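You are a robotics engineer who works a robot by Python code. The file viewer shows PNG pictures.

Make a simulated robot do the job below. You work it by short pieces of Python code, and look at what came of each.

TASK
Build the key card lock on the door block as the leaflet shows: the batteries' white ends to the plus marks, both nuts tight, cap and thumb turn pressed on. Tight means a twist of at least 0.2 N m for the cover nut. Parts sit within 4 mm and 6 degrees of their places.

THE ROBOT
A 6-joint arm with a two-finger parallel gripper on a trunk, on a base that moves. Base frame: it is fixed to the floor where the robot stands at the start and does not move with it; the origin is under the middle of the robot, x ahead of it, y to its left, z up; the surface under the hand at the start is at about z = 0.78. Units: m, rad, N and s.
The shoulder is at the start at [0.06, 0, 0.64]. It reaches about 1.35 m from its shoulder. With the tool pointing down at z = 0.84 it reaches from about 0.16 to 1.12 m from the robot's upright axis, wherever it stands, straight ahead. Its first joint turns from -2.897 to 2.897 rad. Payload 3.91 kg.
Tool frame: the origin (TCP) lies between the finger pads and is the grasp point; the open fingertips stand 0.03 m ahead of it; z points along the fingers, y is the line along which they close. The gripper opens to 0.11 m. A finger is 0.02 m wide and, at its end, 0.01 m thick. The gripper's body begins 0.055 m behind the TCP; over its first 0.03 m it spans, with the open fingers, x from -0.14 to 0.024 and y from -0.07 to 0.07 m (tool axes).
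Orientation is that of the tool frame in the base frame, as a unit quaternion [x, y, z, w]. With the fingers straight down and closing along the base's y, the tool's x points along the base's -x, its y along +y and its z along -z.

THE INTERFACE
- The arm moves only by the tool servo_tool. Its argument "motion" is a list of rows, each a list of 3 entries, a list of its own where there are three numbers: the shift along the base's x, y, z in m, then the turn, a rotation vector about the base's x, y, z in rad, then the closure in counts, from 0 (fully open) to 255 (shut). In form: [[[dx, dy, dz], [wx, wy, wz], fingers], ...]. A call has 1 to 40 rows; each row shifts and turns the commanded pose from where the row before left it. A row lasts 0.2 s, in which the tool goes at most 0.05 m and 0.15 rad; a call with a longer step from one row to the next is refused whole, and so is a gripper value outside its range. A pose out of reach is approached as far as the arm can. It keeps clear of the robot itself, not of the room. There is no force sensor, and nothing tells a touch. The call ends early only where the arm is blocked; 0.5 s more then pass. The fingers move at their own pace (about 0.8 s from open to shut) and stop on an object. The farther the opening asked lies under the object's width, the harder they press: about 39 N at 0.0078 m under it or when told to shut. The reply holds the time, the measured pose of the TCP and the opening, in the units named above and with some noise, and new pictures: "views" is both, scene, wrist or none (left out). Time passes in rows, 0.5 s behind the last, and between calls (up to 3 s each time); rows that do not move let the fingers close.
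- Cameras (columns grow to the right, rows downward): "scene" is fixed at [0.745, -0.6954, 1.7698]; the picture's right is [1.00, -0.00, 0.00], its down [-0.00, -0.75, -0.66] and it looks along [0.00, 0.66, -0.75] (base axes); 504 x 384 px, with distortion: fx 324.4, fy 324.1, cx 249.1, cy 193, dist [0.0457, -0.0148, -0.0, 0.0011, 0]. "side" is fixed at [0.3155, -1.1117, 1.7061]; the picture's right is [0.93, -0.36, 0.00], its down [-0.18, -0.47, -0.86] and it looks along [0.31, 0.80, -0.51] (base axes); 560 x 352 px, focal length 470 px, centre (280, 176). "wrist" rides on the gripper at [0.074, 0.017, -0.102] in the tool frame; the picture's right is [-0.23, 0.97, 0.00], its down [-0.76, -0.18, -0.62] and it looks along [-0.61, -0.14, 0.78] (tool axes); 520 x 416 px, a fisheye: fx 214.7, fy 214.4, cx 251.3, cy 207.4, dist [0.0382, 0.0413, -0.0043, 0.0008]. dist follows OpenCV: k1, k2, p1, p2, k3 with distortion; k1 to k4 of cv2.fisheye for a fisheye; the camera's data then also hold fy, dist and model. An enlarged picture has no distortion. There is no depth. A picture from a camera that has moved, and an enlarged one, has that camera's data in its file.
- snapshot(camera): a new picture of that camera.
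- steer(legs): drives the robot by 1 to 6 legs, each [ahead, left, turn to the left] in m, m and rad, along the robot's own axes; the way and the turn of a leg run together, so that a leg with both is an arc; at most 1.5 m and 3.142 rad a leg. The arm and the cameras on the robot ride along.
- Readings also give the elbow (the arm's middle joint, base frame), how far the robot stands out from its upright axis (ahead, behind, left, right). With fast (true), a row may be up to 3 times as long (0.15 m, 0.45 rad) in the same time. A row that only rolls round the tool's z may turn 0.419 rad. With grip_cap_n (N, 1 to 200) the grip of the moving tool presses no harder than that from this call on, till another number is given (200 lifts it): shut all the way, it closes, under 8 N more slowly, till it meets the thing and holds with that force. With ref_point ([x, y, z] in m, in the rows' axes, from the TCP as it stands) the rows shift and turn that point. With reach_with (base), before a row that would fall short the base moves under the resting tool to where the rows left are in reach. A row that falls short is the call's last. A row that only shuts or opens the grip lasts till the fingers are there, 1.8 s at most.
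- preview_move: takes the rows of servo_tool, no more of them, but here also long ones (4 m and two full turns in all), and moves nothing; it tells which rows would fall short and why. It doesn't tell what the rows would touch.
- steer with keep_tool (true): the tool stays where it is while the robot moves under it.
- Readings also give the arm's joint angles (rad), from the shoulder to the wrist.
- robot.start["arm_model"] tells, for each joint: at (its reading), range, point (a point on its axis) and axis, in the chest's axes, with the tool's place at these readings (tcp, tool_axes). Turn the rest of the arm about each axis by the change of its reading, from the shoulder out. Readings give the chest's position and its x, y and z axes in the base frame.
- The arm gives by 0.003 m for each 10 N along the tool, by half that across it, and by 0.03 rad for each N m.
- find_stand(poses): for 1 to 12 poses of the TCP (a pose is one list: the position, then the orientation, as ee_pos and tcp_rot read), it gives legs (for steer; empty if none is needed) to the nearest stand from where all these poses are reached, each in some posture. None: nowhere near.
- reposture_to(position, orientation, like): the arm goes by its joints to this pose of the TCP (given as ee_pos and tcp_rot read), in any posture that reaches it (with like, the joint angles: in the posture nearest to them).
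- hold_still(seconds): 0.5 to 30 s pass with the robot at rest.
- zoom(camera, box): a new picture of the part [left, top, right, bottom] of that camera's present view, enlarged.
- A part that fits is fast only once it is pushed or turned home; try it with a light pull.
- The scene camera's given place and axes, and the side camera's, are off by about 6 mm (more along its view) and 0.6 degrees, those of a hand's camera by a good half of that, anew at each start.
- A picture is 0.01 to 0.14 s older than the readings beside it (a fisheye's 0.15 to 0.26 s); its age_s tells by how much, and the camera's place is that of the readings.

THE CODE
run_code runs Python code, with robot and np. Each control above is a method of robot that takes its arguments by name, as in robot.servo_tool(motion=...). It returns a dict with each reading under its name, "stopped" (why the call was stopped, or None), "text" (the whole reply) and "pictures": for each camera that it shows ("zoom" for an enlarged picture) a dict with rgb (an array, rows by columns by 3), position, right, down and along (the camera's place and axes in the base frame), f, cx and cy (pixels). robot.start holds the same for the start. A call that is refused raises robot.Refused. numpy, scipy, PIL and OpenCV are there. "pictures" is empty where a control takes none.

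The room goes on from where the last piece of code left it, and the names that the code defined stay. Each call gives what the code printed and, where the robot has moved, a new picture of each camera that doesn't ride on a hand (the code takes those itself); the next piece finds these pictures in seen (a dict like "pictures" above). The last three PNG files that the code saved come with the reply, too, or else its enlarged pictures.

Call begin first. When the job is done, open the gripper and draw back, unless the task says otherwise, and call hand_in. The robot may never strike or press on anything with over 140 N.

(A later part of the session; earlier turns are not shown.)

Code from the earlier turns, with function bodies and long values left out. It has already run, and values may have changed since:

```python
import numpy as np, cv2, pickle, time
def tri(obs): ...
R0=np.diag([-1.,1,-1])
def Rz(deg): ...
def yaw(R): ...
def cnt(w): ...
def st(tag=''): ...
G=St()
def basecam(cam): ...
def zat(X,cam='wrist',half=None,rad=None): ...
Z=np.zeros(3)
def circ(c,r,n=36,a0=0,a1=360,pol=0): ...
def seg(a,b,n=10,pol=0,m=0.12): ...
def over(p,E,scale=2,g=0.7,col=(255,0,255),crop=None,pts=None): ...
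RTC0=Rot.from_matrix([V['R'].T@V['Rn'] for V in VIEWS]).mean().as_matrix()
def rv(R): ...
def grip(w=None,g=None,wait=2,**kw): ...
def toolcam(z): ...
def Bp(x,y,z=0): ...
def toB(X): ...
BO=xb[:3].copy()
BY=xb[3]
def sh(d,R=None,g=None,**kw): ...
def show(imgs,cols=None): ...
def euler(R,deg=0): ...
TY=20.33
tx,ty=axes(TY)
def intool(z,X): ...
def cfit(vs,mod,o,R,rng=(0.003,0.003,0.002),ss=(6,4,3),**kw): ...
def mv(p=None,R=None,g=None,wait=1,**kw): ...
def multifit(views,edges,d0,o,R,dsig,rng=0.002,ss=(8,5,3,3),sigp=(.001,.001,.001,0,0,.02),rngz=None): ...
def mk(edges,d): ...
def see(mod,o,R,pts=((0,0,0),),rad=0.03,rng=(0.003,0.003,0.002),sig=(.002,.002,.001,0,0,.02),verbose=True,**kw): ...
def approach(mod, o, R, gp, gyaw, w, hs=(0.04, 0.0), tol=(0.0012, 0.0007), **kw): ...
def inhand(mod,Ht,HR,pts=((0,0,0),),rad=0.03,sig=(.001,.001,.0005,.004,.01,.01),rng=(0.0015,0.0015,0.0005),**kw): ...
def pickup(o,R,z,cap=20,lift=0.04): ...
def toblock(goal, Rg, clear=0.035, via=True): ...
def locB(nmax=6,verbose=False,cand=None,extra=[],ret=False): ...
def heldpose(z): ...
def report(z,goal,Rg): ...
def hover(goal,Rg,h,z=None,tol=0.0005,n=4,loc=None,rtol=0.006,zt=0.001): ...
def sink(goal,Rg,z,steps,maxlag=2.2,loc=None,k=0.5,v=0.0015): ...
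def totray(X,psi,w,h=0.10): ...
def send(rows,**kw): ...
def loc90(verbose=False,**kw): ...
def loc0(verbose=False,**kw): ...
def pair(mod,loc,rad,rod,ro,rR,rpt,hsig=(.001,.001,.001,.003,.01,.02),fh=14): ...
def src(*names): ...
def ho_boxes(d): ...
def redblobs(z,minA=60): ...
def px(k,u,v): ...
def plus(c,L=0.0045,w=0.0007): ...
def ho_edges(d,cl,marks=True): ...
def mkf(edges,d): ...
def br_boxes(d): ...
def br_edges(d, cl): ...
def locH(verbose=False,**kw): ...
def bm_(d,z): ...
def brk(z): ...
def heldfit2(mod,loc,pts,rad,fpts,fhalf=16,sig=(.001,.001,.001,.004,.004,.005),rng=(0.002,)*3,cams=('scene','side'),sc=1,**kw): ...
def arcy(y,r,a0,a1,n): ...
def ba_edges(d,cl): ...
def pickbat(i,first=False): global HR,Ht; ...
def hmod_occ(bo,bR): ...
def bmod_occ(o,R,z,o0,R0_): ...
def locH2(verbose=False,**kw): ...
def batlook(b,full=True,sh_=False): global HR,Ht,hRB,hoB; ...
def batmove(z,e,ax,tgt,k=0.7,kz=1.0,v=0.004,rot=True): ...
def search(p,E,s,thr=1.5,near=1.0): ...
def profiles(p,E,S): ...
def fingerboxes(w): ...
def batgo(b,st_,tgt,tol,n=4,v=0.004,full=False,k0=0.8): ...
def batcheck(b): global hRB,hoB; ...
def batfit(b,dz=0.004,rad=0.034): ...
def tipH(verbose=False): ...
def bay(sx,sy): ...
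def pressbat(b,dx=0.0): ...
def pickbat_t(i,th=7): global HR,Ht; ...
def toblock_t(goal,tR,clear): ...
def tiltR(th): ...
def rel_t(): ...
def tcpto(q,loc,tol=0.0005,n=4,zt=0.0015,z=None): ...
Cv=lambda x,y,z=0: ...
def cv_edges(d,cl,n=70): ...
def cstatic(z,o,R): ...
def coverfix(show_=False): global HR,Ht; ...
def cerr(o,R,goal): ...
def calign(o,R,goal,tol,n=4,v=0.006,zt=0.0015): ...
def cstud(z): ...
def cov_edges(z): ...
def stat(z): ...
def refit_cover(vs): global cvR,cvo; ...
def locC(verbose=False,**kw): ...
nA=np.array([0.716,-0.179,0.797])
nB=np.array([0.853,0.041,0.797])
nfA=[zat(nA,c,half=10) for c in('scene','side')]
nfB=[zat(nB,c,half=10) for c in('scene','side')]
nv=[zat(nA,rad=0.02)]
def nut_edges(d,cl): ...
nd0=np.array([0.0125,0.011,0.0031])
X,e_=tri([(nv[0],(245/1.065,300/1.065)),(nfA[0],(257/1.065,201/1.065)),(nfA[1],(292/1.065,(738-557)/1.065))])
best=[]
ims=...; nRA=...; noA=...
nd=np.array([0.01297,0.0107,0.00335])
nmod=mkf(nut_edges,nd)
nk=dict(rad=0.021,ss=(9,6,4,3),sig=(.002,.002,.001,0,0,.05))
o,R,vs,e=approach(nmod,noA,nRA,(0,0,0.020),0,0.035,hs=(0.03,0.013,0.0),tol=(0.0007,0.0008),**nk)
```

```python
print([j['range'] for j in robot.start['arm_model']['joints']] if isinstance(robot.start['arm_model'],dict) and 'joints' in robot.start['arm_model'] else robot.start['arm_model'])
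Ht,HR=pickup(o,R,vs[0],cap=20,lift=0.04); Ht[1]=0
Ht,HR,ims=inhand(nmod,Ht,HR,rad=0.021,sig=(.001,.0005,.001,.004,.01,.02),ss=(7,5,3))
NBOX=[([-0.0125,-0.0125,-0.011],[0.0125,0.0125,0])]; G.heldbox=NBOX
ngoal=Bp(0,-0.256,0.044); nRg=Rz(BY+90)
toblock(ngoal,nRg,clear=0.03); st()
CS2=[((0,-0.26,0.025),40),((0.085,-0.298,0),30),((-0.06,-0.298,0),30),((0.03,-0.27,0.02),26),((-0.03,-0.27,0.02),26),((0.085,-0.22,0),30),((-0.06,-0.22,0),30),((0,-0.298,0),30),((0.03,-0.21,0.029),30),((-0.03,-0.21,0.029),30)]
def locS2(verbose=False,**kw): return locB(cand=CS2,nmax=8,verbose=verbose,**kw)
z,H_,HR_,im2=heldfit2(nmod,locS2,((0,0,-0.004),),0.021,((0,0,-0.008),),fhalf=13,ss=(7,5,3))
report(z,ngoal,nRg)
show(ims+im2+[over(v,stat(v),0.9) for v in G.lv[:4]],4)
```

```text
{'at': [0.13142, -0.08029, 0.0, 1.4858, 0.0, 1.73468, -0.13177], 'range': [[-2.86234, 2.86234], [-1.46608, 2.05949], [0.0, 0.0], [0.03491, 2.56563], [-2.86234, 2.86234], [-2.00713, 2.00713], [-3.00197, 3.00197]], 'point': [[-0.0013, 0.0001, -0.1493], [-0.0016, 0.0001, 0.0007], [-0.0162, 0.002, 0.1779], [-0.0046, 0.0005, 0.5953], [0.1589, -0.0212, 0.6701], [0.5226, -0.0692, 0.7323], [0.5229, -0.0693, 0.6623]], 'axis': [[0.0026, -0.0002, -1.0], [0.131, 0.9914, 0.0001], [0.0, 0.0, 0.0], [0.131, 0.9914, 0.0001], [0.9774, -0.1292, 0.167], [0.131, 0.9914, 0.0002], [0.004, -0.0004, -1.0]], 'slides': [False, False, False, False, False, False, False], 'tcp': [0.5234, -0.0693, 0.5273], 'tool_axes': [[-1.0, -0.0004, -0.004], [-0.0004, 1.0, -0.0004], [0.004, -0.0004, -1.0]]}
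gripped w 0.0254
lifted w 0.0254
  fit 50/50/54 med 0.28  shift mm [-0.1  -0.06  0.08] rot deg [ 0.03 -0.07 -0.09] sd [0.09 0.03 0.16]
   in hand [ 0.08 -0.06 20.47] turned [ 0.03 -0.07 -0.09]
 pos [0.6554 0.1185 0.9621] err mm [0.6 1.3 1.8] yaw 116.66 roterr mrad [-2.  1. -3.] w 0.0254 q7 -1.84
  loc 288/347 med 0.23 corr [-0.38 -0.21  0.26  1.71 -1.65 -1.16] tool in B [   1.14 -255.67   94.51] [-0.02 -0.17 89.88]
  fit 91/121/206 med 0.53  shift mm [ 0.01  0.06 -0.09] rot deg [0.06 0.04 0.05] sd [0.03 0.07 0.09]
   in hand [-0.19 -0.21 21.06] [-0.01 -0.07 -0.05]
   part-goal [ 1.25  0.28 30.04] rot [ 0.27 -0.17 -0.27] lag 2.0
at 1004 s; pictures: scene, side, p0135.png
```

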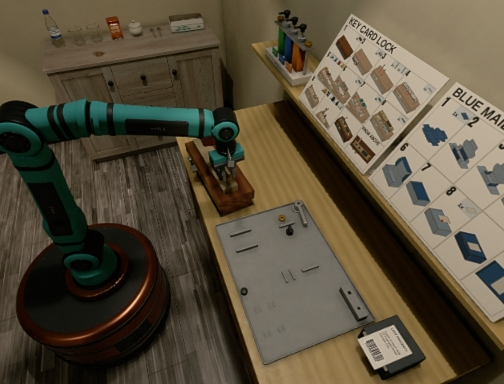

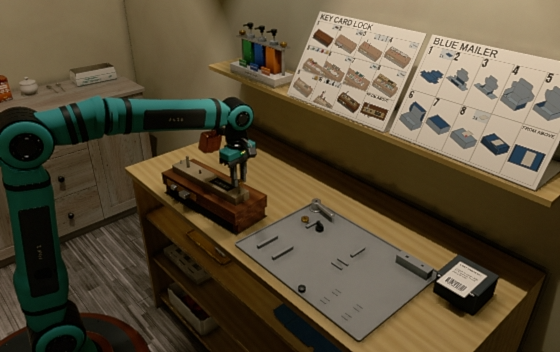

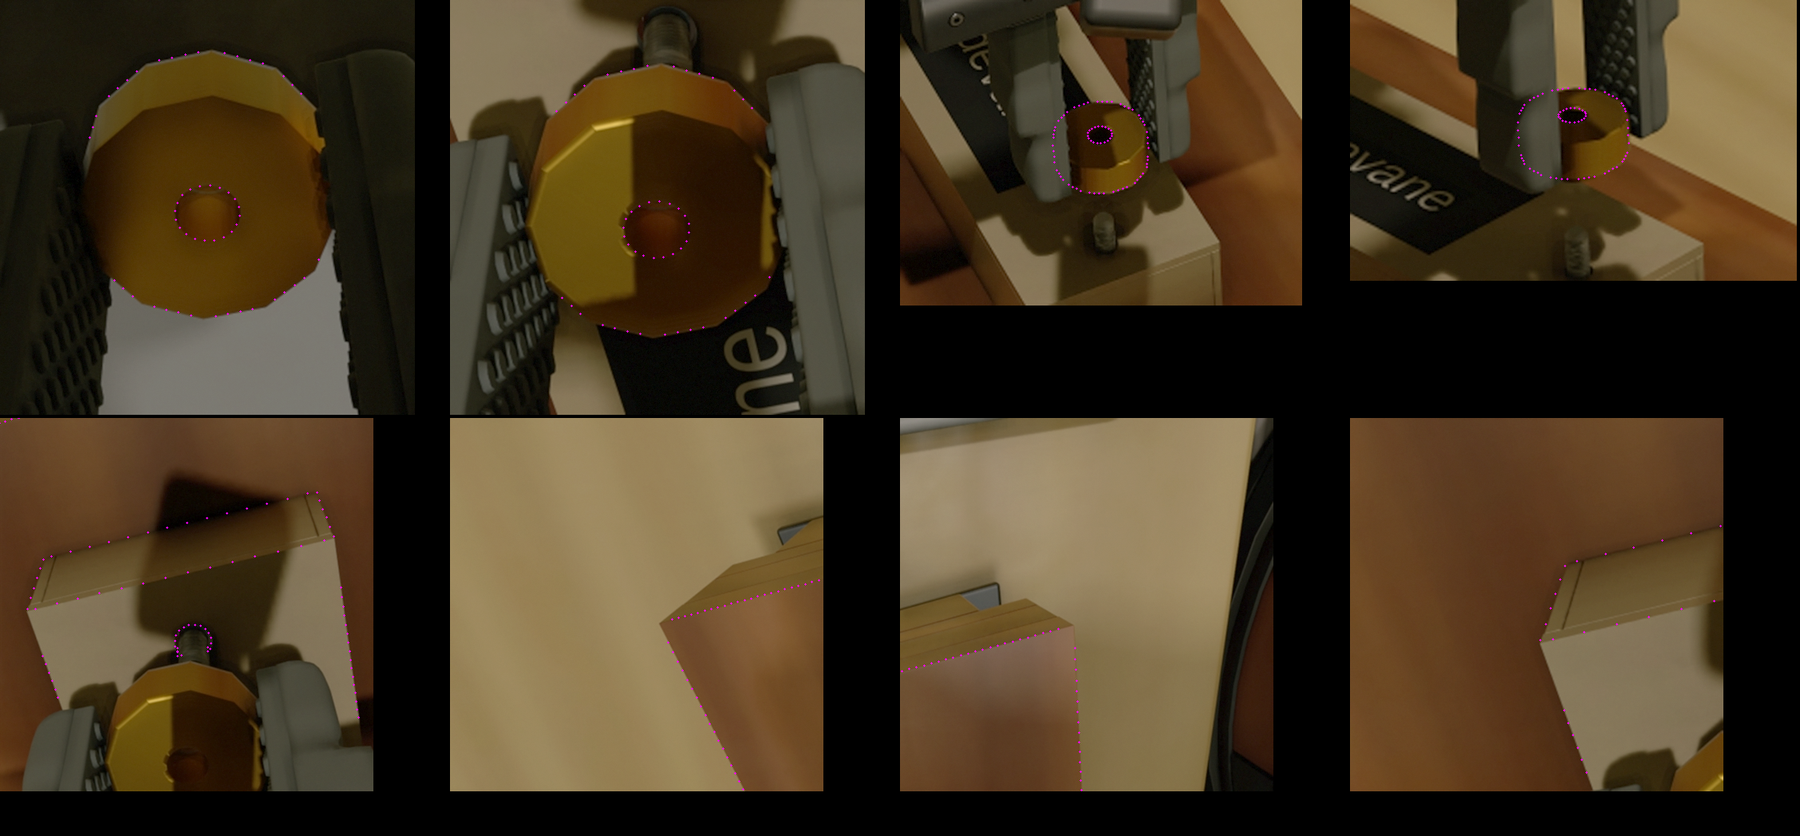

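```python
Ht=(Ht+H_)/2; HR=HR_
z=hover(ngoal,nRg,0.015,z=z,loc=locS2,tol=0.0004,n=5,zt=0.0013,rtol=0.02)
z=sink(ngoal,nRg,z,[0.002,0.002,0.002,0.002,0.002,0.002],loc=locS2,maxlag=1.9)
z,H_,HR_,im2=heldfit2(nmod,locS2,((0,0,-0.004),),0.021,((0,0,-0.008),),fhalf=13,ss=(7,5,3)); show(im2,3)
```

```text
part-goal [ 1.32  0.42 29.74] rot [ 0.34 -0.16 -0.22] lag 2.0
   part-goal [-0.44 -0.58 14.67] rot [-0.03  0.07 -0.26] lag 1.7
   part-goal [-0.16  0.34 14.46] rot [-0.13  0.12 -0.24] lag 1.3
   part-goal [-0.05  0.67 13.04] rot [-0.13  0.17 -0.25] lag 1.9
   part-goal [ 0.61  0.07 11.21] rot [-0.14  0.17 -0.27] lag 2.1
   part-goal [-0.16 -0.55  9.11] rot [-0.15  0.13 -0.27] lag 1.9
   part-goal [-0.43  0.65  6.96] rot [-0.16  0.05 -0.26] lag 1.8
   part-goal [-0.05 -0.12  4.7 ] rot [-0.11  0.16 -0.25] lag 1.5
   part-goal [-0.04 -0.14  4.42] rot [-0.03  0.15 -0.26] lag 3.3
   stopped: lag
  loc 232/279 med 0.22 corr [ 0.38  0.14 -0.82  0.51 -1.57 -0.37] tool in B [  -0.11 -256.09   69.18] [-0.06  0.36 89.84]
  fit 100/112/203 med 0.47  shift mm [-0.06 -0.03 -0.08] rot deg [0.22 0.1  0.  ] sd [0.03 0.06 0.08]
   in hand [-0.06 -0.07 20.85] [ 0.01 -0.24 -0.  ]
at 1012 s; pictures: scene, side, p0136.png
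```

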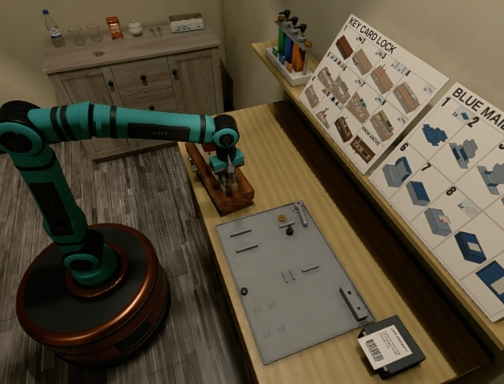

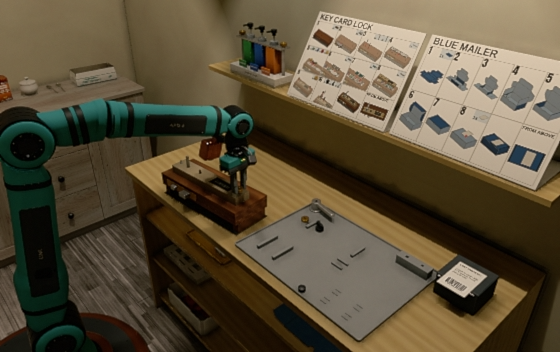

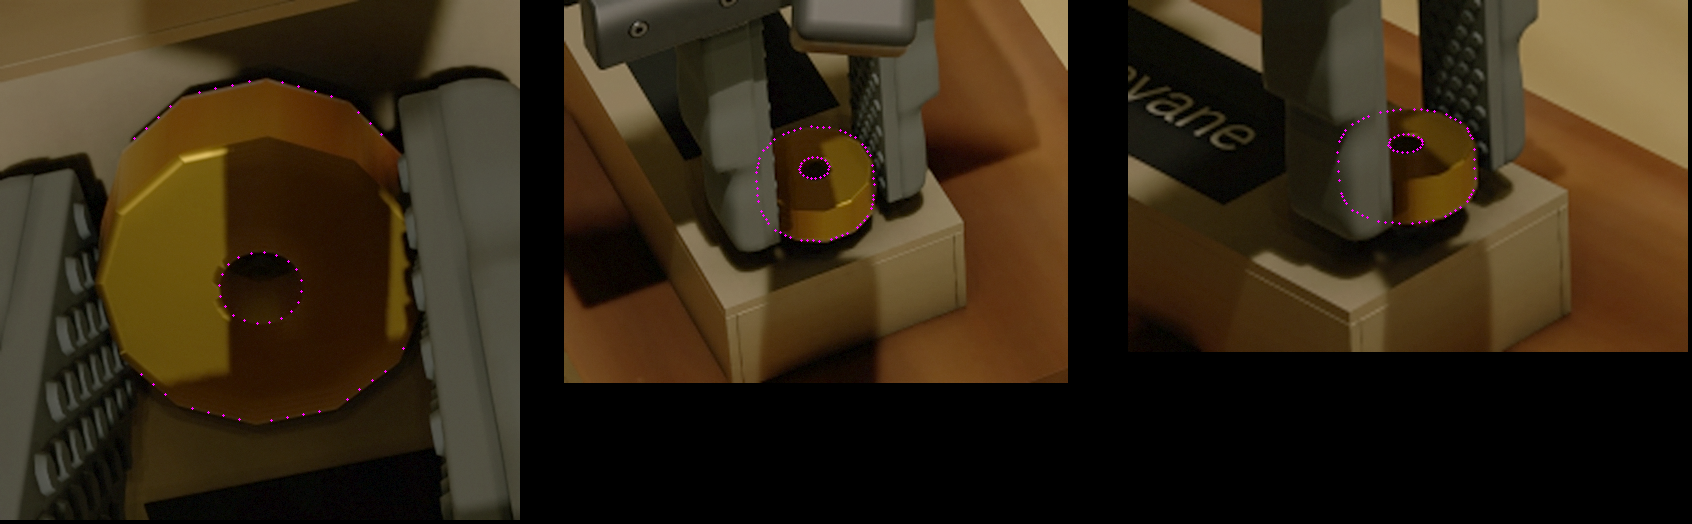

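```python
CS2=[((0,-0.26,0.025),40),((0.085,-0.298,0),30),((-0.06,-0.298,0),30),((0.03,-0.27,0.02),26),((-0.03,-0.27,0.02),26),((0.02,-0.215,0.029),30),((-0.02,-0.215,0.029),30),((0.085,-0.22,0),30),((-0.06,-0.22,0),30),((0,-0.298,0),30),((0.0,-0.17,0.029),34),((0.085,-0.17,0),30),((-0.06,-0.17,0),30)]
def nutstate(loc,goal,show_=False):
    b=basecam('wrist'); o,R=heldpose(b); vs,ex=loc(False,ret=True,extra=[zat(o-[0,0,0.004],rad=0.021)]); z=vs[0]
    v=toolcam(ex[0]); best=None
    for dy in (0,10,-10):
        H,Hr,info=cfit([v],nmod,Ht,HR@Rz(dy),rng=(0.001,0.0005,0.001),sig=(.0005,.0003,.001,.002,.005,.05),ss=(8,5,3),verbose=False)
        if best is None or info['inl']>best[2]['inl']+3: best=(H,Hr,info)
    H,Hr,info=best; o=z['tp']+z['tRe']@H; e=(o-goal)@Rz(BY); ye=rv(z['tRe']@G.cR.T)[2]
    print('  psi %.1f q7 %.2f nut-goal'%(yaw(z['tRe']),G.q[6]),np.round(e*1000,2),'inhand',np.round(H*1000,2),'slip %.1f deg (inl %d)'%(np.degrees(rv(HR.T@Hr)[2]),info['inl']),'yawlag %.1f mrad (read %.1f)'%(ye*1000,rv(G.R@G.cR.T)[2]*1000),'zlag %.1f'%((z['tp']-G.cp)[2]*1000),'w %.1f'%(G.w*1000))
    if show_: show([over(v,nmod(H,Hr,v,H,Hr),1.1,0.55)]+[over(zat(o-[0,0,0.008],c,half=13),None,1.1,0.55) for c in('scene','side')],3)
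    return z,e,ye
def twist(deg,dz=0,d=np.zeros(3),rate=0.1,wait=2):
    n=int(np.ceil(abs(np.radians(deg))/rate)); rows=[((np.array(d)+[0,0,dz])/n,np.array([0,0,-np.radians(deg)/n]),G.g)]*n+[(Z,Z,G.g)]*wait
    for i in range(0,len(rows),40): send(rows[i:i+40])
    G.tp=G.cp+G.off; G.tR=G.cR.copy()
z,e,ye=nutstate(locS2,ngoal)
for i in range(3):
    twist(45,dz=0 if i==0 else -0.0002); z,e,ye=nutstate(locS2,ngoal,i==2)
```

```text
psi 116.6 q7 -1.84 nut-goal [-0.19 -0.31  4.65] inhand [ 0.11 -0.   20.52] slip 0.0 deg (inl 47) yawlag -5.1 mrad (read -4.9) zlag 3.2 w 25.4
  psi 71.7 q7 -1.06 nut-goal [-0.57  0.19  0.64] inhand [-0.12 -0.06 20.85] slip 0.2 deg (inl 41) yawlag -3.1 mrad (read -4.1) zlag -0.4 w 25.4
  psi 26.8 q7 -0.28 nut-goal [-0.86 -0.45  3.89] inhand [ 0.07  0.02 20.48] slip 0.4 deg (inl 50) yawlag -0.9 mrad (read -0.4) zlag 2.6 w 25.4
  psi -18.4 q7 0.51 nut-goal [-0.31 -1.56  2.64] inhand [-0.1  -0.02 20.72] slip 0.4 deg (inl 49) yawlag -3.6 mrad (read -4.5) zlag 1.8 w 25.4
at 1019 s; pictures: scene, side, p0137.png
```

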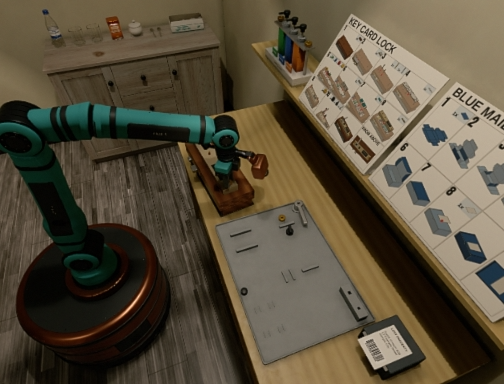

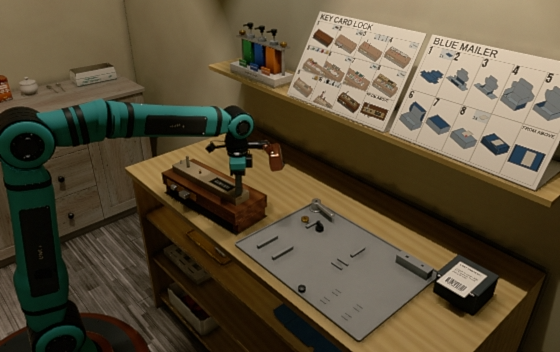

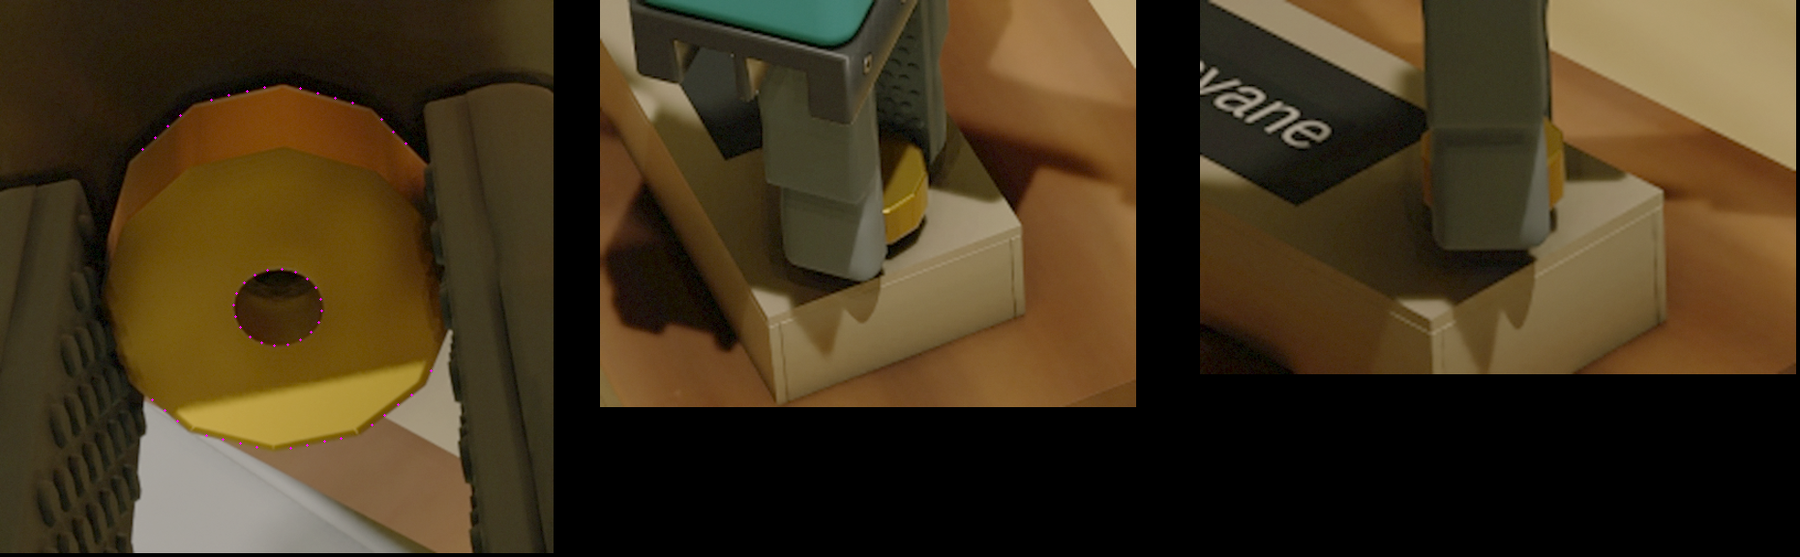

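```python
for i in range(3):
    twist(45,dz=-0.00035); z,e,ye=nutstate(locS2,ngoal,i==2); print(len(G.lv),'read z',round((G.pos[2]-BO[2])*1000,1))
    if ye>0.008: break
```

```text
psi -63.1 q7 1.29 nut-goal [-0.43  0.99  4.34] inhand [-0.02 -0.05 20.63] slip 0.3 deg (inl 49) yawlag 1.7 mrad (read -0.5) zlag 3.8 w 25.4
8 read z 67.9
  psi -108.3 q7 2.08 nut-goal [ 0.08 -0.17  5.31] inhand [ 0.05 -0.07 20.54] slip 0.3 deg (inl 44) yawlag -2.5 mrad (read -4.1) zlag 5.0 w 25.4
8 read z 67.7
  psi -153.1 q7 2.87 nut-goal [-1.98  0.04  2.78] inhand [-0.13 -0.09 20.82] slip 0.3 deg (inl 51) yawlag 0.8 mrad (read -2.3) zlag 3.1 w 25.4
8 read z 67.6
at 1025 s; pictures: scene, side, p0138.png
```

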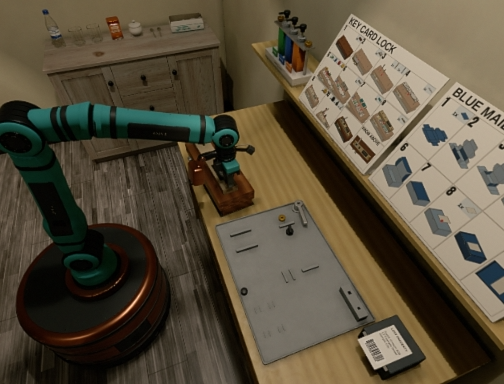

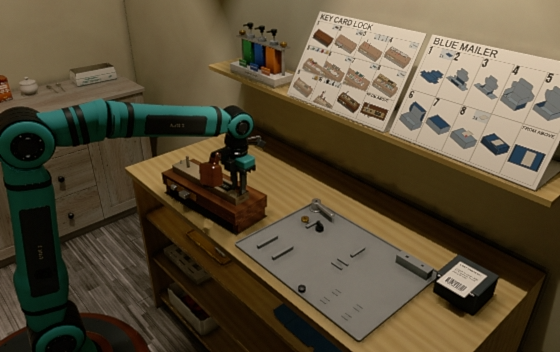

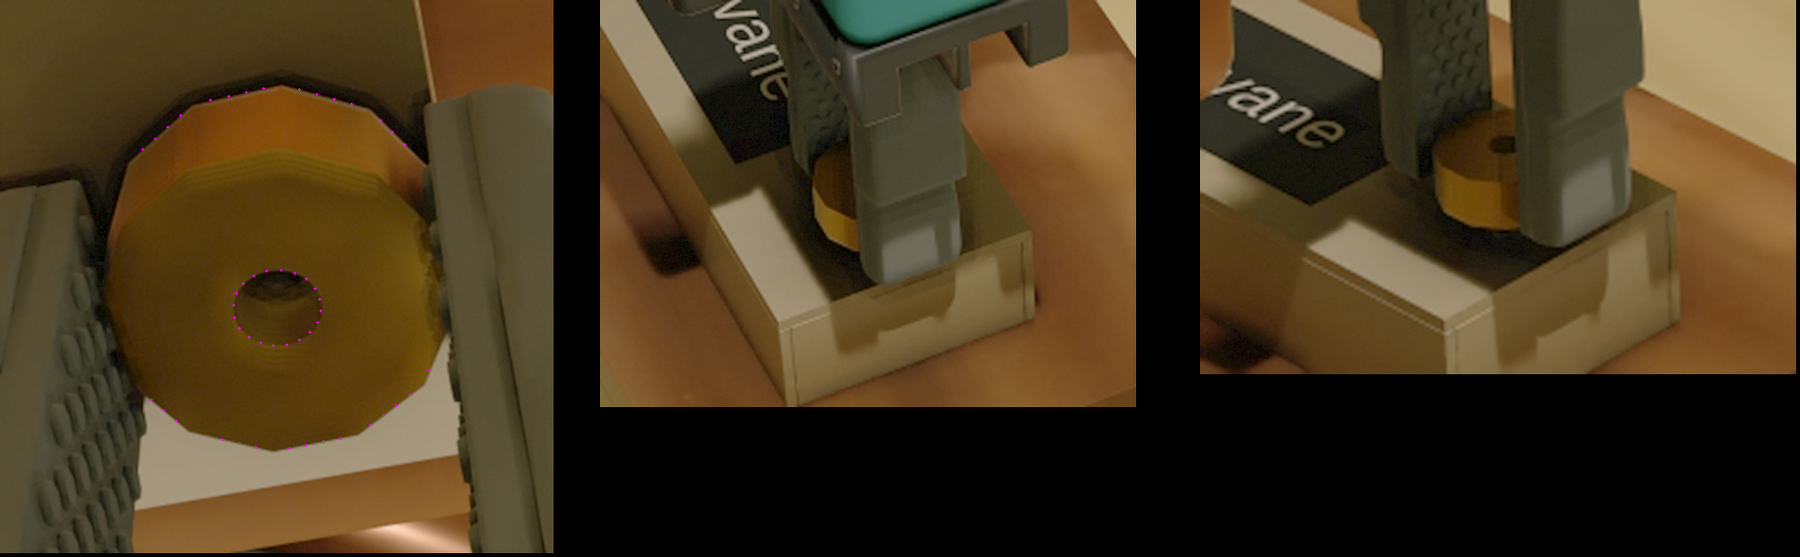

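```python
def nutfit(goal,loc,zg,yawg,show_=True,wrist=True):
    o=np.array(goal)+[0,0,zg]; V=[zat(o-[0,0,0.006],c,half=11) for c in('scene','side')]
    if wrist:
        vs,ex=loc(True,ret=True,extra=[zat(o-[0,0,0.004],rad=0.021)]); V=ex+V
    o,R,info=cfit(V,nmod,o,Rz(yawg),rng=(0.001,0.001,0.003),sig=(.0005,.0005,.001,.01,.01,.08),ss=(7,5,3))
    print('  nut top in B',np.round(toB(o)*1000,2),'yaw mod 30: %.1f'%(euler(R)[2]%30),'tilt',euler(R,BY)[:2])
    if show_: show([over(v,nmod(o,R,v,o,R),1.1,0.55) for v in V],3)
    return o,R
ynut=yaw(G.R)
grip(0.035,wait=2); G.heldbox=None; sh([0,0,0.03],v=0.01,wait=0); twist(-270,rate=0.3)
st(); o,R=nutfit(ngoal,locS2,0.003,ynut)
```

```text
pos [0.6552 0.115  0.9658] err mm [ 0.9 -1.5  3.5] yaw 116.91 roterr mrad [-2.  1.  1.] w 0.0347 q7 -1.85
  loc 266/312 med 0.37 corr [-1.15  0.34  0.04  1.67 -3.33  2.64] tool in B [  -0.84 -256.97   98.15] [-0.19  0.27 90.41]
  fit 173/209/224 med 0.41  shift mm [-0.06 -0.02 -0.07] rot deg [0.07 0.11 0.34] sd [0.03 0.04 0.06]
  nut top in B [  -0.17 -256.21   47.68] yaw mod 30: 27.1 tilt [-0.1   0.18]
at 1031 s; pictures: scene, side, p0139.png
```

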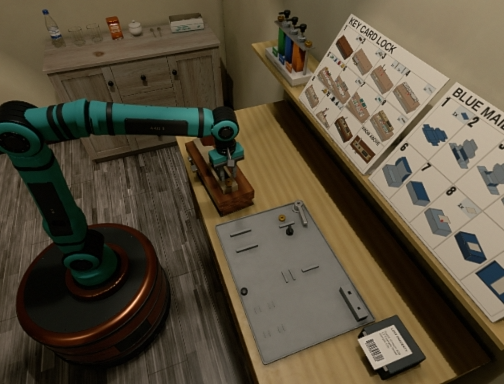

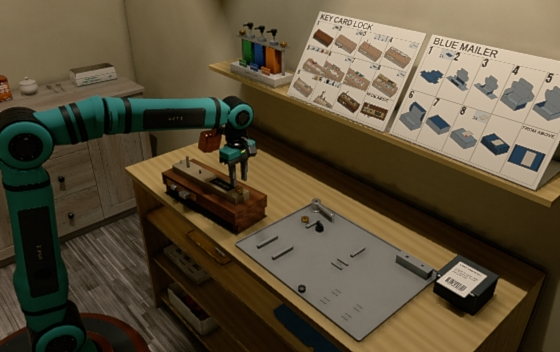

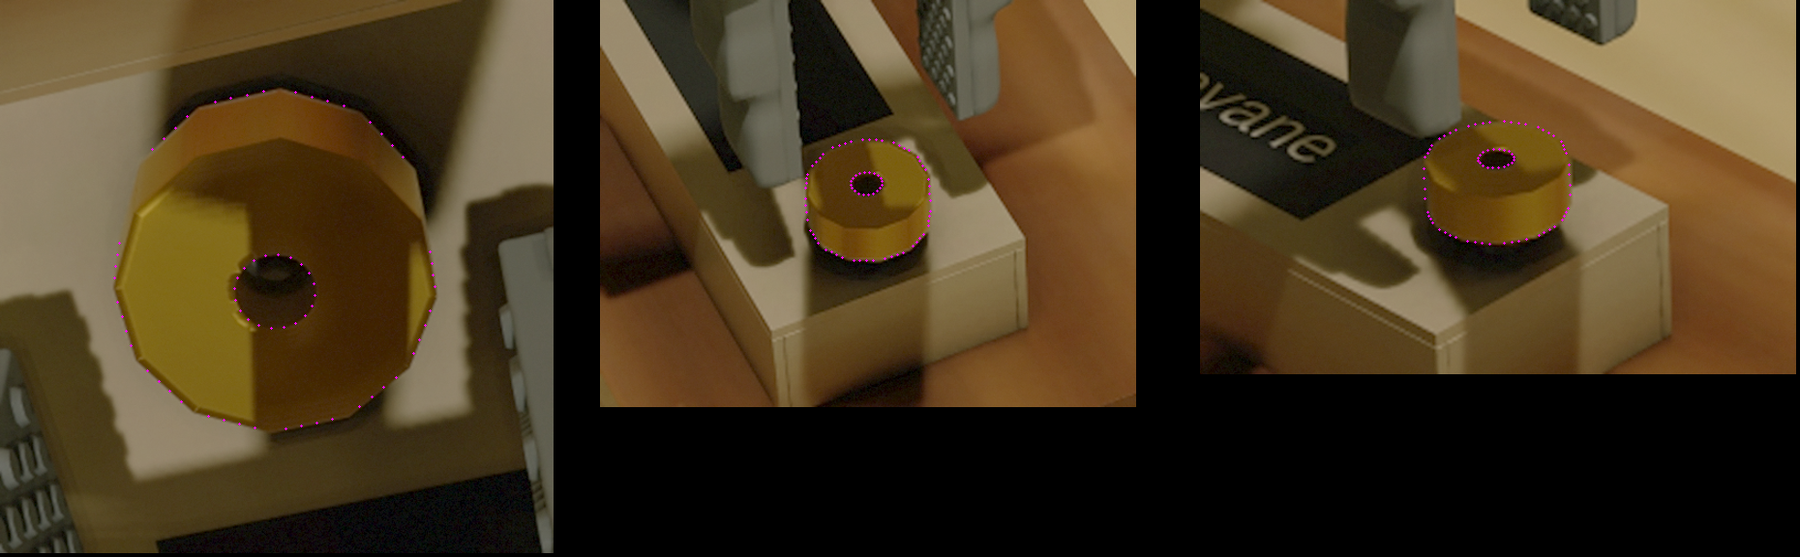

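```python
def regrip(o,R,psi_max,w=0.034,cap=20):
    # comes from above; returns with the nut gripped
    global Ht,HR
    yn=np.degrees(np.arctan2(R[1,0],R[0,0])); cur=PSI[0]
    tgt=yn+30*np.floor((psi_max-yn)/30); twist(-(tgt-cur),rate=0.3,wait=2); PSI[0]=tgt; R=Rz(tgt)
    o2,R,vs=see(nmod,o,R,verbose=False,**nk)
    for i in range(5):
        e=(vs[0]['tp']-(o2+[0,0,0.0205])); ey=rv(R@(vs[0]['tRe']@R0).T)[2]
        if np.hypot(*e[:2])<0.0007 and abs(e[2])<0.001: break
        k=0.8 if i==0 else 0.55
        sh(-e*[k,k,1 if i==0 else k],Rz(np.degrees(ey)*(abs(ey)>0.012)),v=0.008,wait=2); PSI[0]+=np.degrees(ey)*(abs(ey)>0.012); o2,R,vs=see(nmod,o2,R,verbose=False,**nk)
    print('  regrip err',np.round(e*1000,2),'yaw %.1f'%np.degrees(ey),'psi %.1f q7 %.2f'%(PSI[0],G.q[6]))
    Ht=intool(vs[0],o2); HR=vs[0]['tRe'].T@R
    grip(g=255,grip_cap_n=cap,wait=2); Ht[1]=0
def slipchk():
    b=basecam('wrist'); v=toolcam(zat(heldpose(b)[0]-[0,0,0.004],rad=0.021)); best=None
    for dy in (0,10,-10):
        H,Hr,info=cfit([v],nmod,Ht,HR@Rz(dy),rng=(0.001,0.0005,0.001),sig=(.0005,.0003,.001,.002,.005,.05),ss=(8,5,3),verbose=False)
        if best is None or info['inl']>best[2]['inl']+3: best=(H,Hr,info)
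    return np.degrees(rv(HR.T@best[1])[2]),best[0],v,best[1]
def stroke(psi_min,step=55,lagmax=0.007):
    l0=rv(G.R@G.cR.T)[2]
    while PSI[0]>psi_min+1:
        d=min(step,PSI[0]-psi_min); twist(d,dz=-0.001*d/360,rate=0.13,wait=1); PSI[0]-=d
        lag=rv(G.R@G.cR.T)[2]; s,H,v,Hr=slipchk()
        print('   psi %.0f q7 %.2f yawlag %.1f slip %.1f w %.1f err'%(PSI[0],G.q[6],lag*1000,s,G.w*1000),np.round((G.pos-G.cp)*1000,1),'inhand',np.round(H*1000,1))
        if lag>lagmax or abs(s)>2: return True
    return False
def letgo(w=0.034,up=0.016):
    grip(w,wait=1); sh([0,0,up],v=0.008,wait=0)
PSI=[yaw(G.cR)]
no,nR=o,R
for k in range(2):
    regrip(no,nR,178); tight=stroke(-154)
    if tight: break
    nR=Rz(PSI[0]); no=no-[0,0,0.00092]; letgo()
show([over(zat(ngoal,c,half=13),None,1.1,0.55) for c in('scene','side')],2)
```

```text
regrip err [ 0.13  0.33 -0.41] yaw 0.1 psi 177.1 q7 -2.89
   psi 122 q7 -1.94 yawlag 3.6 slip 0.1 w 25.4 err [ 0.8 -0.7  2.7] inhand [-0.2 -0.1 20. ]
   psi 67 q7 -0.98 yawlag 1.8 slip -0.0 w 25.4 err [ 0.8 -0.9  3.5] inhand [-0.3 -0.1 20. ]
   psi 12 q7 -0.02 yawlag -2.1 slip 0.1 w 25.4 err [ 0.7 -0.9  3.5] inhand [-0.3 -0.1 20.2]
   psi -43 q7 0.94 yawlag -0.3 slip 0.2 w 25.4 err [ 0.7 -0.8  3.5] inhand [-0.3 -0.1 20.2]
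   psi -98 q7 1.90 yawlag 1.4 slip 0.1 w 25.4 err [ 0.6 -0.8  3.5] inhand [-0.3 -0.1 20. ]
   psi -153 q7 2.87 yawlag 0.3 slip 0.1 w 25.4 err [ 1.8 -1.8  3. ] inhand [-0.4 -0.1 20.2]
   psi -154 q7 2.89 yawlag 0.3 slip 0.2 w 25.4 err [ 1.7 -1.8  3. ] inhand [-0.4 -0.1 20.2]
  regrip err [ 0.07 -0.62  0.83] yaw -0.5 psi 176.6 q7 -2.88
   psi 122 q7 -1.93 yawlag -3.0 slip 0.5 w 25.7 err [1.5 0.4 4.9] inhand [ 0.4 -0.1 21.4]
   psi 67 q7 -0.97 yawlag -2.1 slip 0.4 w 25.7 err [1.9 0.4 4.9] inhand [ 0.5 -0.  21.2]
   psi 12 q7 -0.01 yawlag -2.3 slip 0.6 w 25.7 err [1.7 0.2 5.3] inhand [ 0.3 -0.  21.3]
   psi -43 q7 0.95 yawlag -2.6 slip 0.6 w 25.7 err [ 1.5 -0.1  5.3] inhand [ 0.2 -0.  21.4]
   psi -98 q7 1.92 yawlag -6.4 slip 0.7 w 25.7 err [ 2.8 -0.   5. ] inhand [ 0.1 -0.1 21.5]
   psi -153 q7 2.88 yawlag -2.1 slip 0.8 w 25.7 err [2.5 0.2 5.1] inhand [ 0.1 -0.1 21.6]
at 1073 s; pictures: scene, side, p0140.png
```

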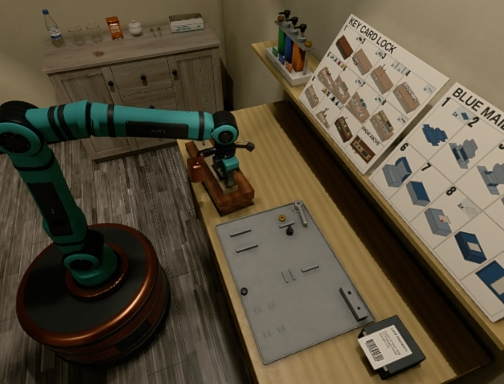

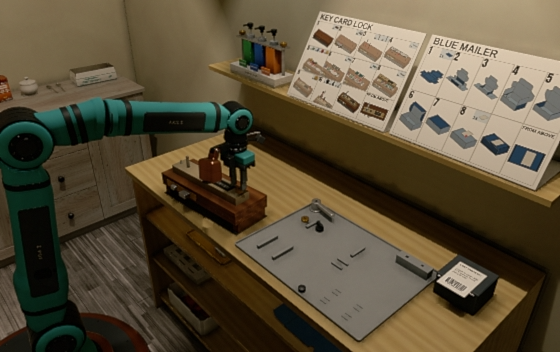

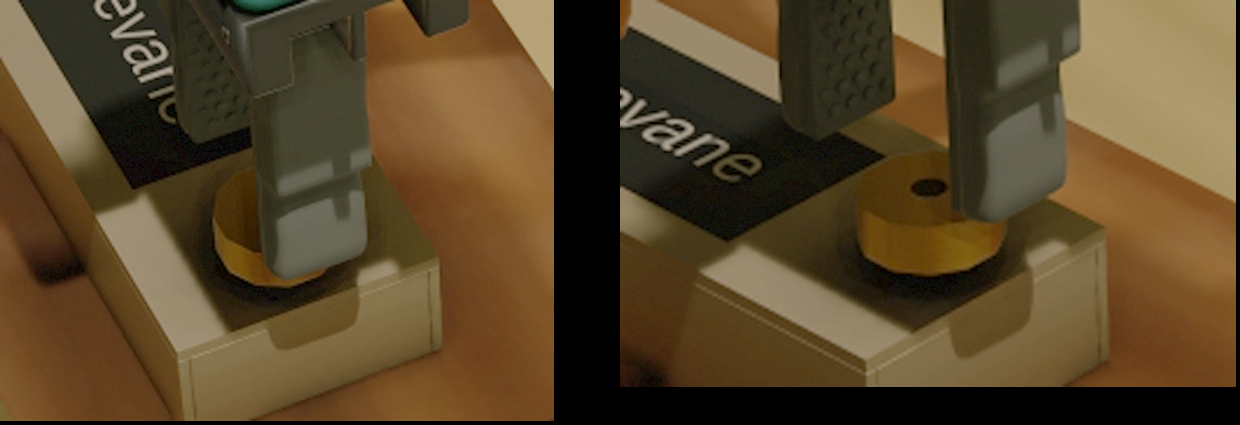

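```python
sh([0,0,0.015],wait=0); twist(-(116.7-PSI[0]),rate=0.3); PSI[0]=116.7
no,nR=nutfit(ngoal,locS2,0.002,np.degrees(np.arctan2(nR[1,0],nR[0,0])))
```

```text
loc 180/311 med 0.80 corr [-0.13  0.38 -0.25  0.02 -2.03 -5.52] tool in B [  -0.43 -256.85   97.81] [-0.15  0.16 89.51]
  fit 182/216/220 med 0.33  shift mm [ 0.15  0.06 -0.05] rot deg [-0.    0.6   0.39] sd [0.03 0.05 0.06]
  nut top in B [   0.05 -256.24   45.7 ] yaw mod 30: 27.0 tilt [-0.84  0.42]
at 1077 s; pictures: scene, side, p0141.png
```

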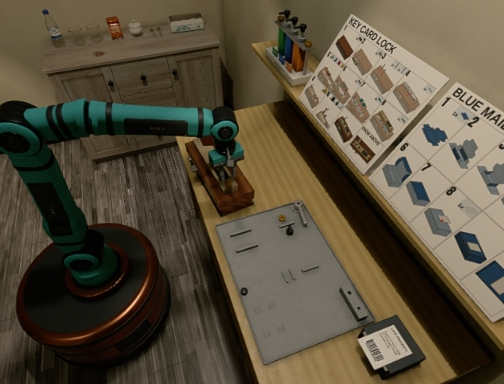

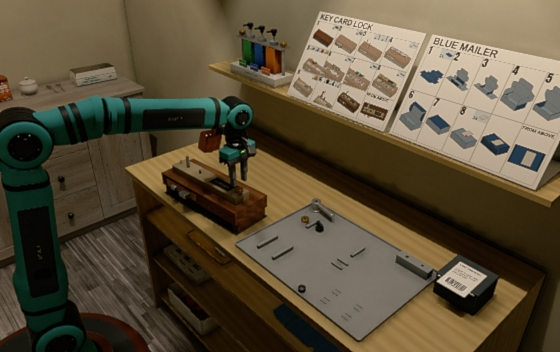

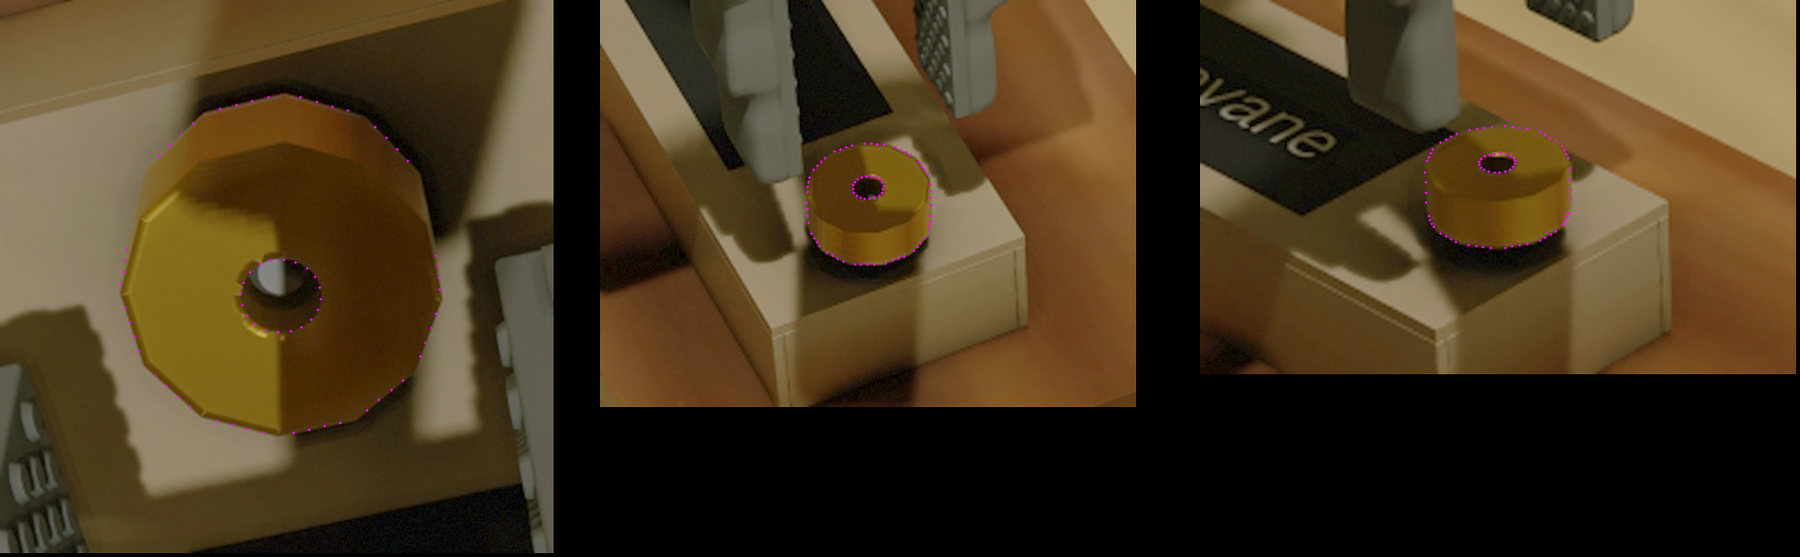

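```python
nR=Rz(np.degrees(np.arctan2(nR[1,0],nR[0,0])))
for k in range(3):
    regrip(no,nR,178); tight=stroke(-153,step=30)
    if tight: break
    nR=Rz(PSI[0]); no=no-[0,0,0.00092]; letgo()
print(tight)
s,H,v,Hr=slipchk()
show([over(v,nmod(H,Hr,v,H,Hr),1.1,0.55)]+[over(zat(ngoal,c,half=13),None,1.1,0.55) for c in('scene','side')],3)
```

```text
regrip err [ 0.22 -0.01  0.8 ] yaw -0.3 psi 177.4 q7 -2.89
   psi 147 q7 -2.37 yawlag -8.9 slip 0.1 w 25.2 err [ 0.5 -0.5  4.1] inhand [-0.1 -0.  20.9]
   psi 117 q7 -1.84 yawlag -7.6 slip 0.0 w 25.2 err [ 0.5 -0.5  4. ] inhand [-0.2 -0.1 21.2]
   psi 87 q7 -1.31 yawlag -8.5 slip 0.1 w 25.2 err [ 0.5 -0.4  4. ] inhand [-0.2 -0.1 21.2]
   psi 57 q7 -0.80 yawlag -3.1 slip 0.3 w 25.2 err [ 0.6 -0.5  4.1] inhand [-0.1 -0.1 21.2]
   psi 27 q7 -0.28 yawlag -7.8 slip 0.3 w 25.2 err [ 0.7 -0.6  4.1] inhand [-0.1 -0.1 21.1]
   psi -3 q7 0.25 yawlag -6.8 slip 0.3 w 25.2 err [ 0.6 -0.7  4.1] inhand [-0.1 -0.  21.2]
   psi -33 q7 0.77 yawlag -5.1 slip 0.4 w 25.2 err [ 0.5 -1.6  5.7] inhand [-0.2 -0.  21.1]
   psi -63 q7 1.29 yawlag -7.6 slip 0.2 w 25.2 err [ 0.4 -1.6  5.6] inhand [-0.1 -0.  21.2]
   psi -93 q7 1.81 yawlag -5.7 slip 0.3 w 25.2 err [ 0.4 -1.6  5.6] inhand [-0.  -0.  20.9]
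   psi -123 q7 2.33 yawlag -3.1 slip 0.2 w 25.2 err [ 0.4 -1.6  5.7] inhand [-0.1 -0.  21.1]
   psi -153 q7 2.86 yawlag -3.9 slip 0.3 w 25.2 err [ 0.3 -1.5  5.7] inhand [-0.2 -0.  21.2]
  regrip err [ 0.28 -0.57  0.14] yaw -0.7 psi 178.0 q7 -2.90
   psi 148 q7 -2.38 yawlag -7.8 slip 0.4 w 25.6 err [1.  0.1 3.9] inhand [ 0.2 -0.  20. ]
   psi 118 q7 -1.86 yawlag -3.5 slip 0.4 w 25.6 err [1.2 0.1 4. ] inhand [ 0.1 -0.1 20.1]
   psi 88 q7 -1.34 yawlag -2.5 slip 0.4 w 25.6 err [1.3 0.1 4. ] inhand [ 0.1 -0.  20.2]
   psi 58 q7 -0.81 yawlag -9.6 slip 0.5 w 25.6 err [1.5 0.1 4. ] inhand [ 0.2 -0.  20.1]
   psi 28 q7 -0.29 yawlag -8.6 slip 0.5 w 25.6 err [ 1.5 -0.6  4.4] inhand [ 0.2 -0.  20.1]
   psi -2 q7 0.23 yawlag -9.7 slip 0.5 w 25.6 err [ 1.4 -0.8  4.4] inhand [ 0.  -0.1 20.4]
   psi -32 q7 0.75 yawlag -1.5 slip 0.6 w 25.6 err [ 1.3 -0.8  4.5] inhand [ 0.  -0.1 20.3]
   psi -62 q7 1.28 yawlag -5.2 slip 2.0 w 25.6 err [ 1.1 -0.6  4.8] inhand [-0.2 -0.1 20.5]
True
at 1120 s; pictures: scene, side, p0142.png
```

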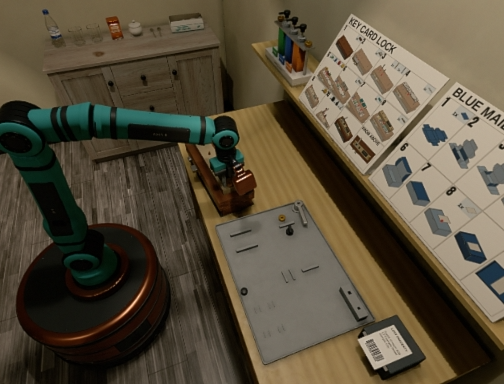

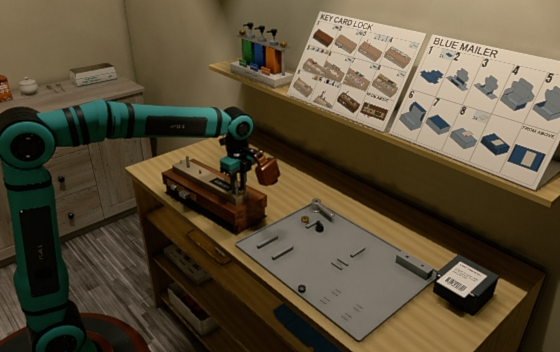

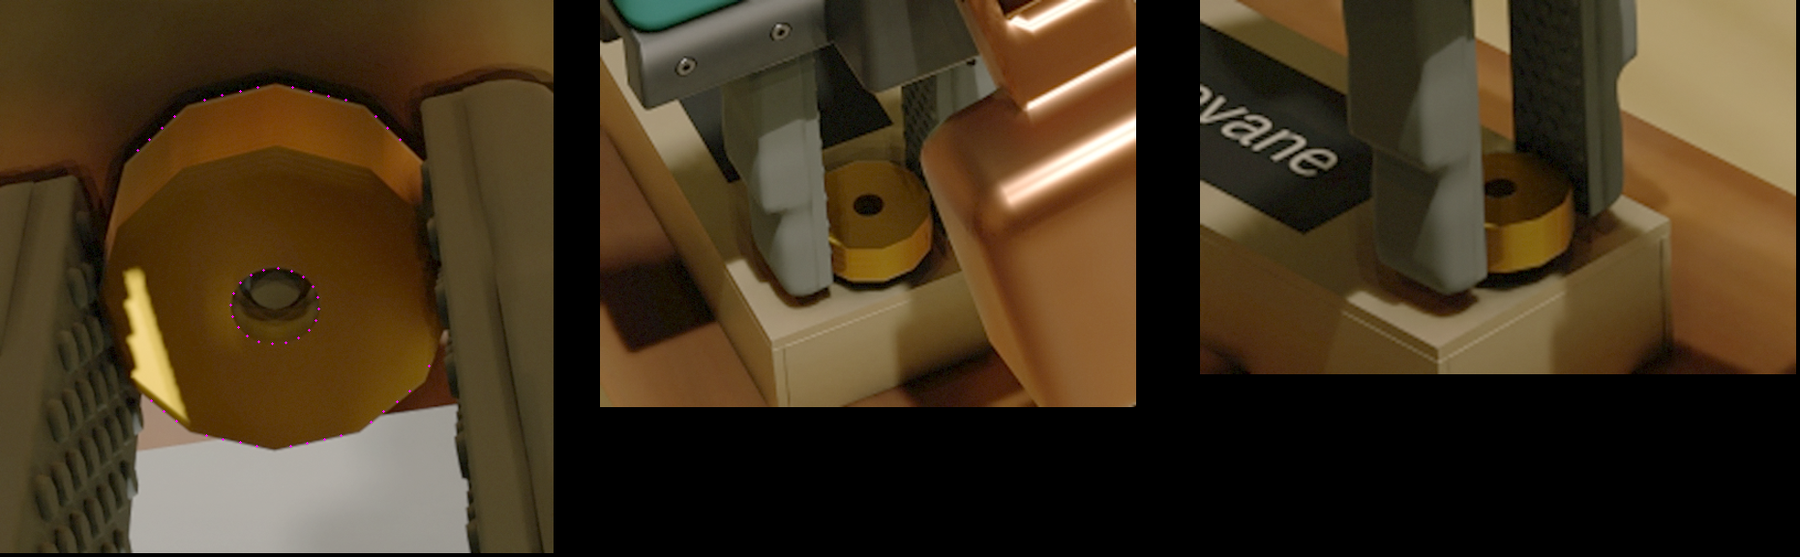

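```python
def tstep(d,loc=None):
    twist(d,rate=0.06,wait=2); PSI[0]-=d
    lag=rv(G.R@G.cR.T)[2]; s,H,v,Hr=slipchk(); b=basecam('wrist'); lc=rv(b['Rn']@RTC0.T@G.cR.T)[2]
    lv=rv(loc()['tRe']@G.cR.T)[2] if loc else 0
    print('   psi %.0f q7 %.4f q1+q7+psi %.1f yawlag read %.1f cam %.1f vis %.1f slip %.1f w %.1f err'%(PSI[0],G.q[6],(G.q[0]+G.q[6]+np.radians(yaw(G.cR)))*1000,lag*1000,lc*1000,lv*1000,s,G.w*1000),np.round((G.pos-G.cp)*1000,1),'inhand',np.round(H*1000,1))
    return s,lag
for i in range(4):
    s,lag=tstep(8,locS2)
    if abs(s)>8 or lag>0.015: break
s,H,v,Hr=slipchk()
show([over(v,nmod(H,Hr,v,H,Hr),1.1,0.55)]+[over(zat(ngoal,c,half=13),None,1.1,0.55) for c in('scene','side')],3)
```

```text
psi -70 q7 1.4080 q1+q7+psi -5.1 yawlag read 2.9 cam 2.9 vis 6.7 slip 2.8 w 25.6 err [ 1.1 -0.7  4.8] inhand [-0.2 -0.  20.3]
   psi -78 q7 1.5520 q1+q7+psi -2.7 yawlag read 2.5 cam 2.5 vis 6.0 slip 3.9 w 25.6 err [ 1.  -0.6  4.9] inhand [-0.2 -0.  20.5]
   psi -86 q7 1.6930 q1+q7+psi -1.4 yawlag read 0.3 cam 0.3 vis 7.0 slip 4.0 w 25.6 err [ 1.  -0.6  4.9] inhand [-0.2 -0.  20.6]
   psi -94 q7 1.8340 q1+q7+psi 0.0 yawlag read -1.5 cam -1.5 vis 1.7 slip 9.7 w 25.9 err [0.6 0.4 5.1] inhand [-0.3 -0.1 21.4]
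at 1125 s; pictures: scene, side, p0143.png
```

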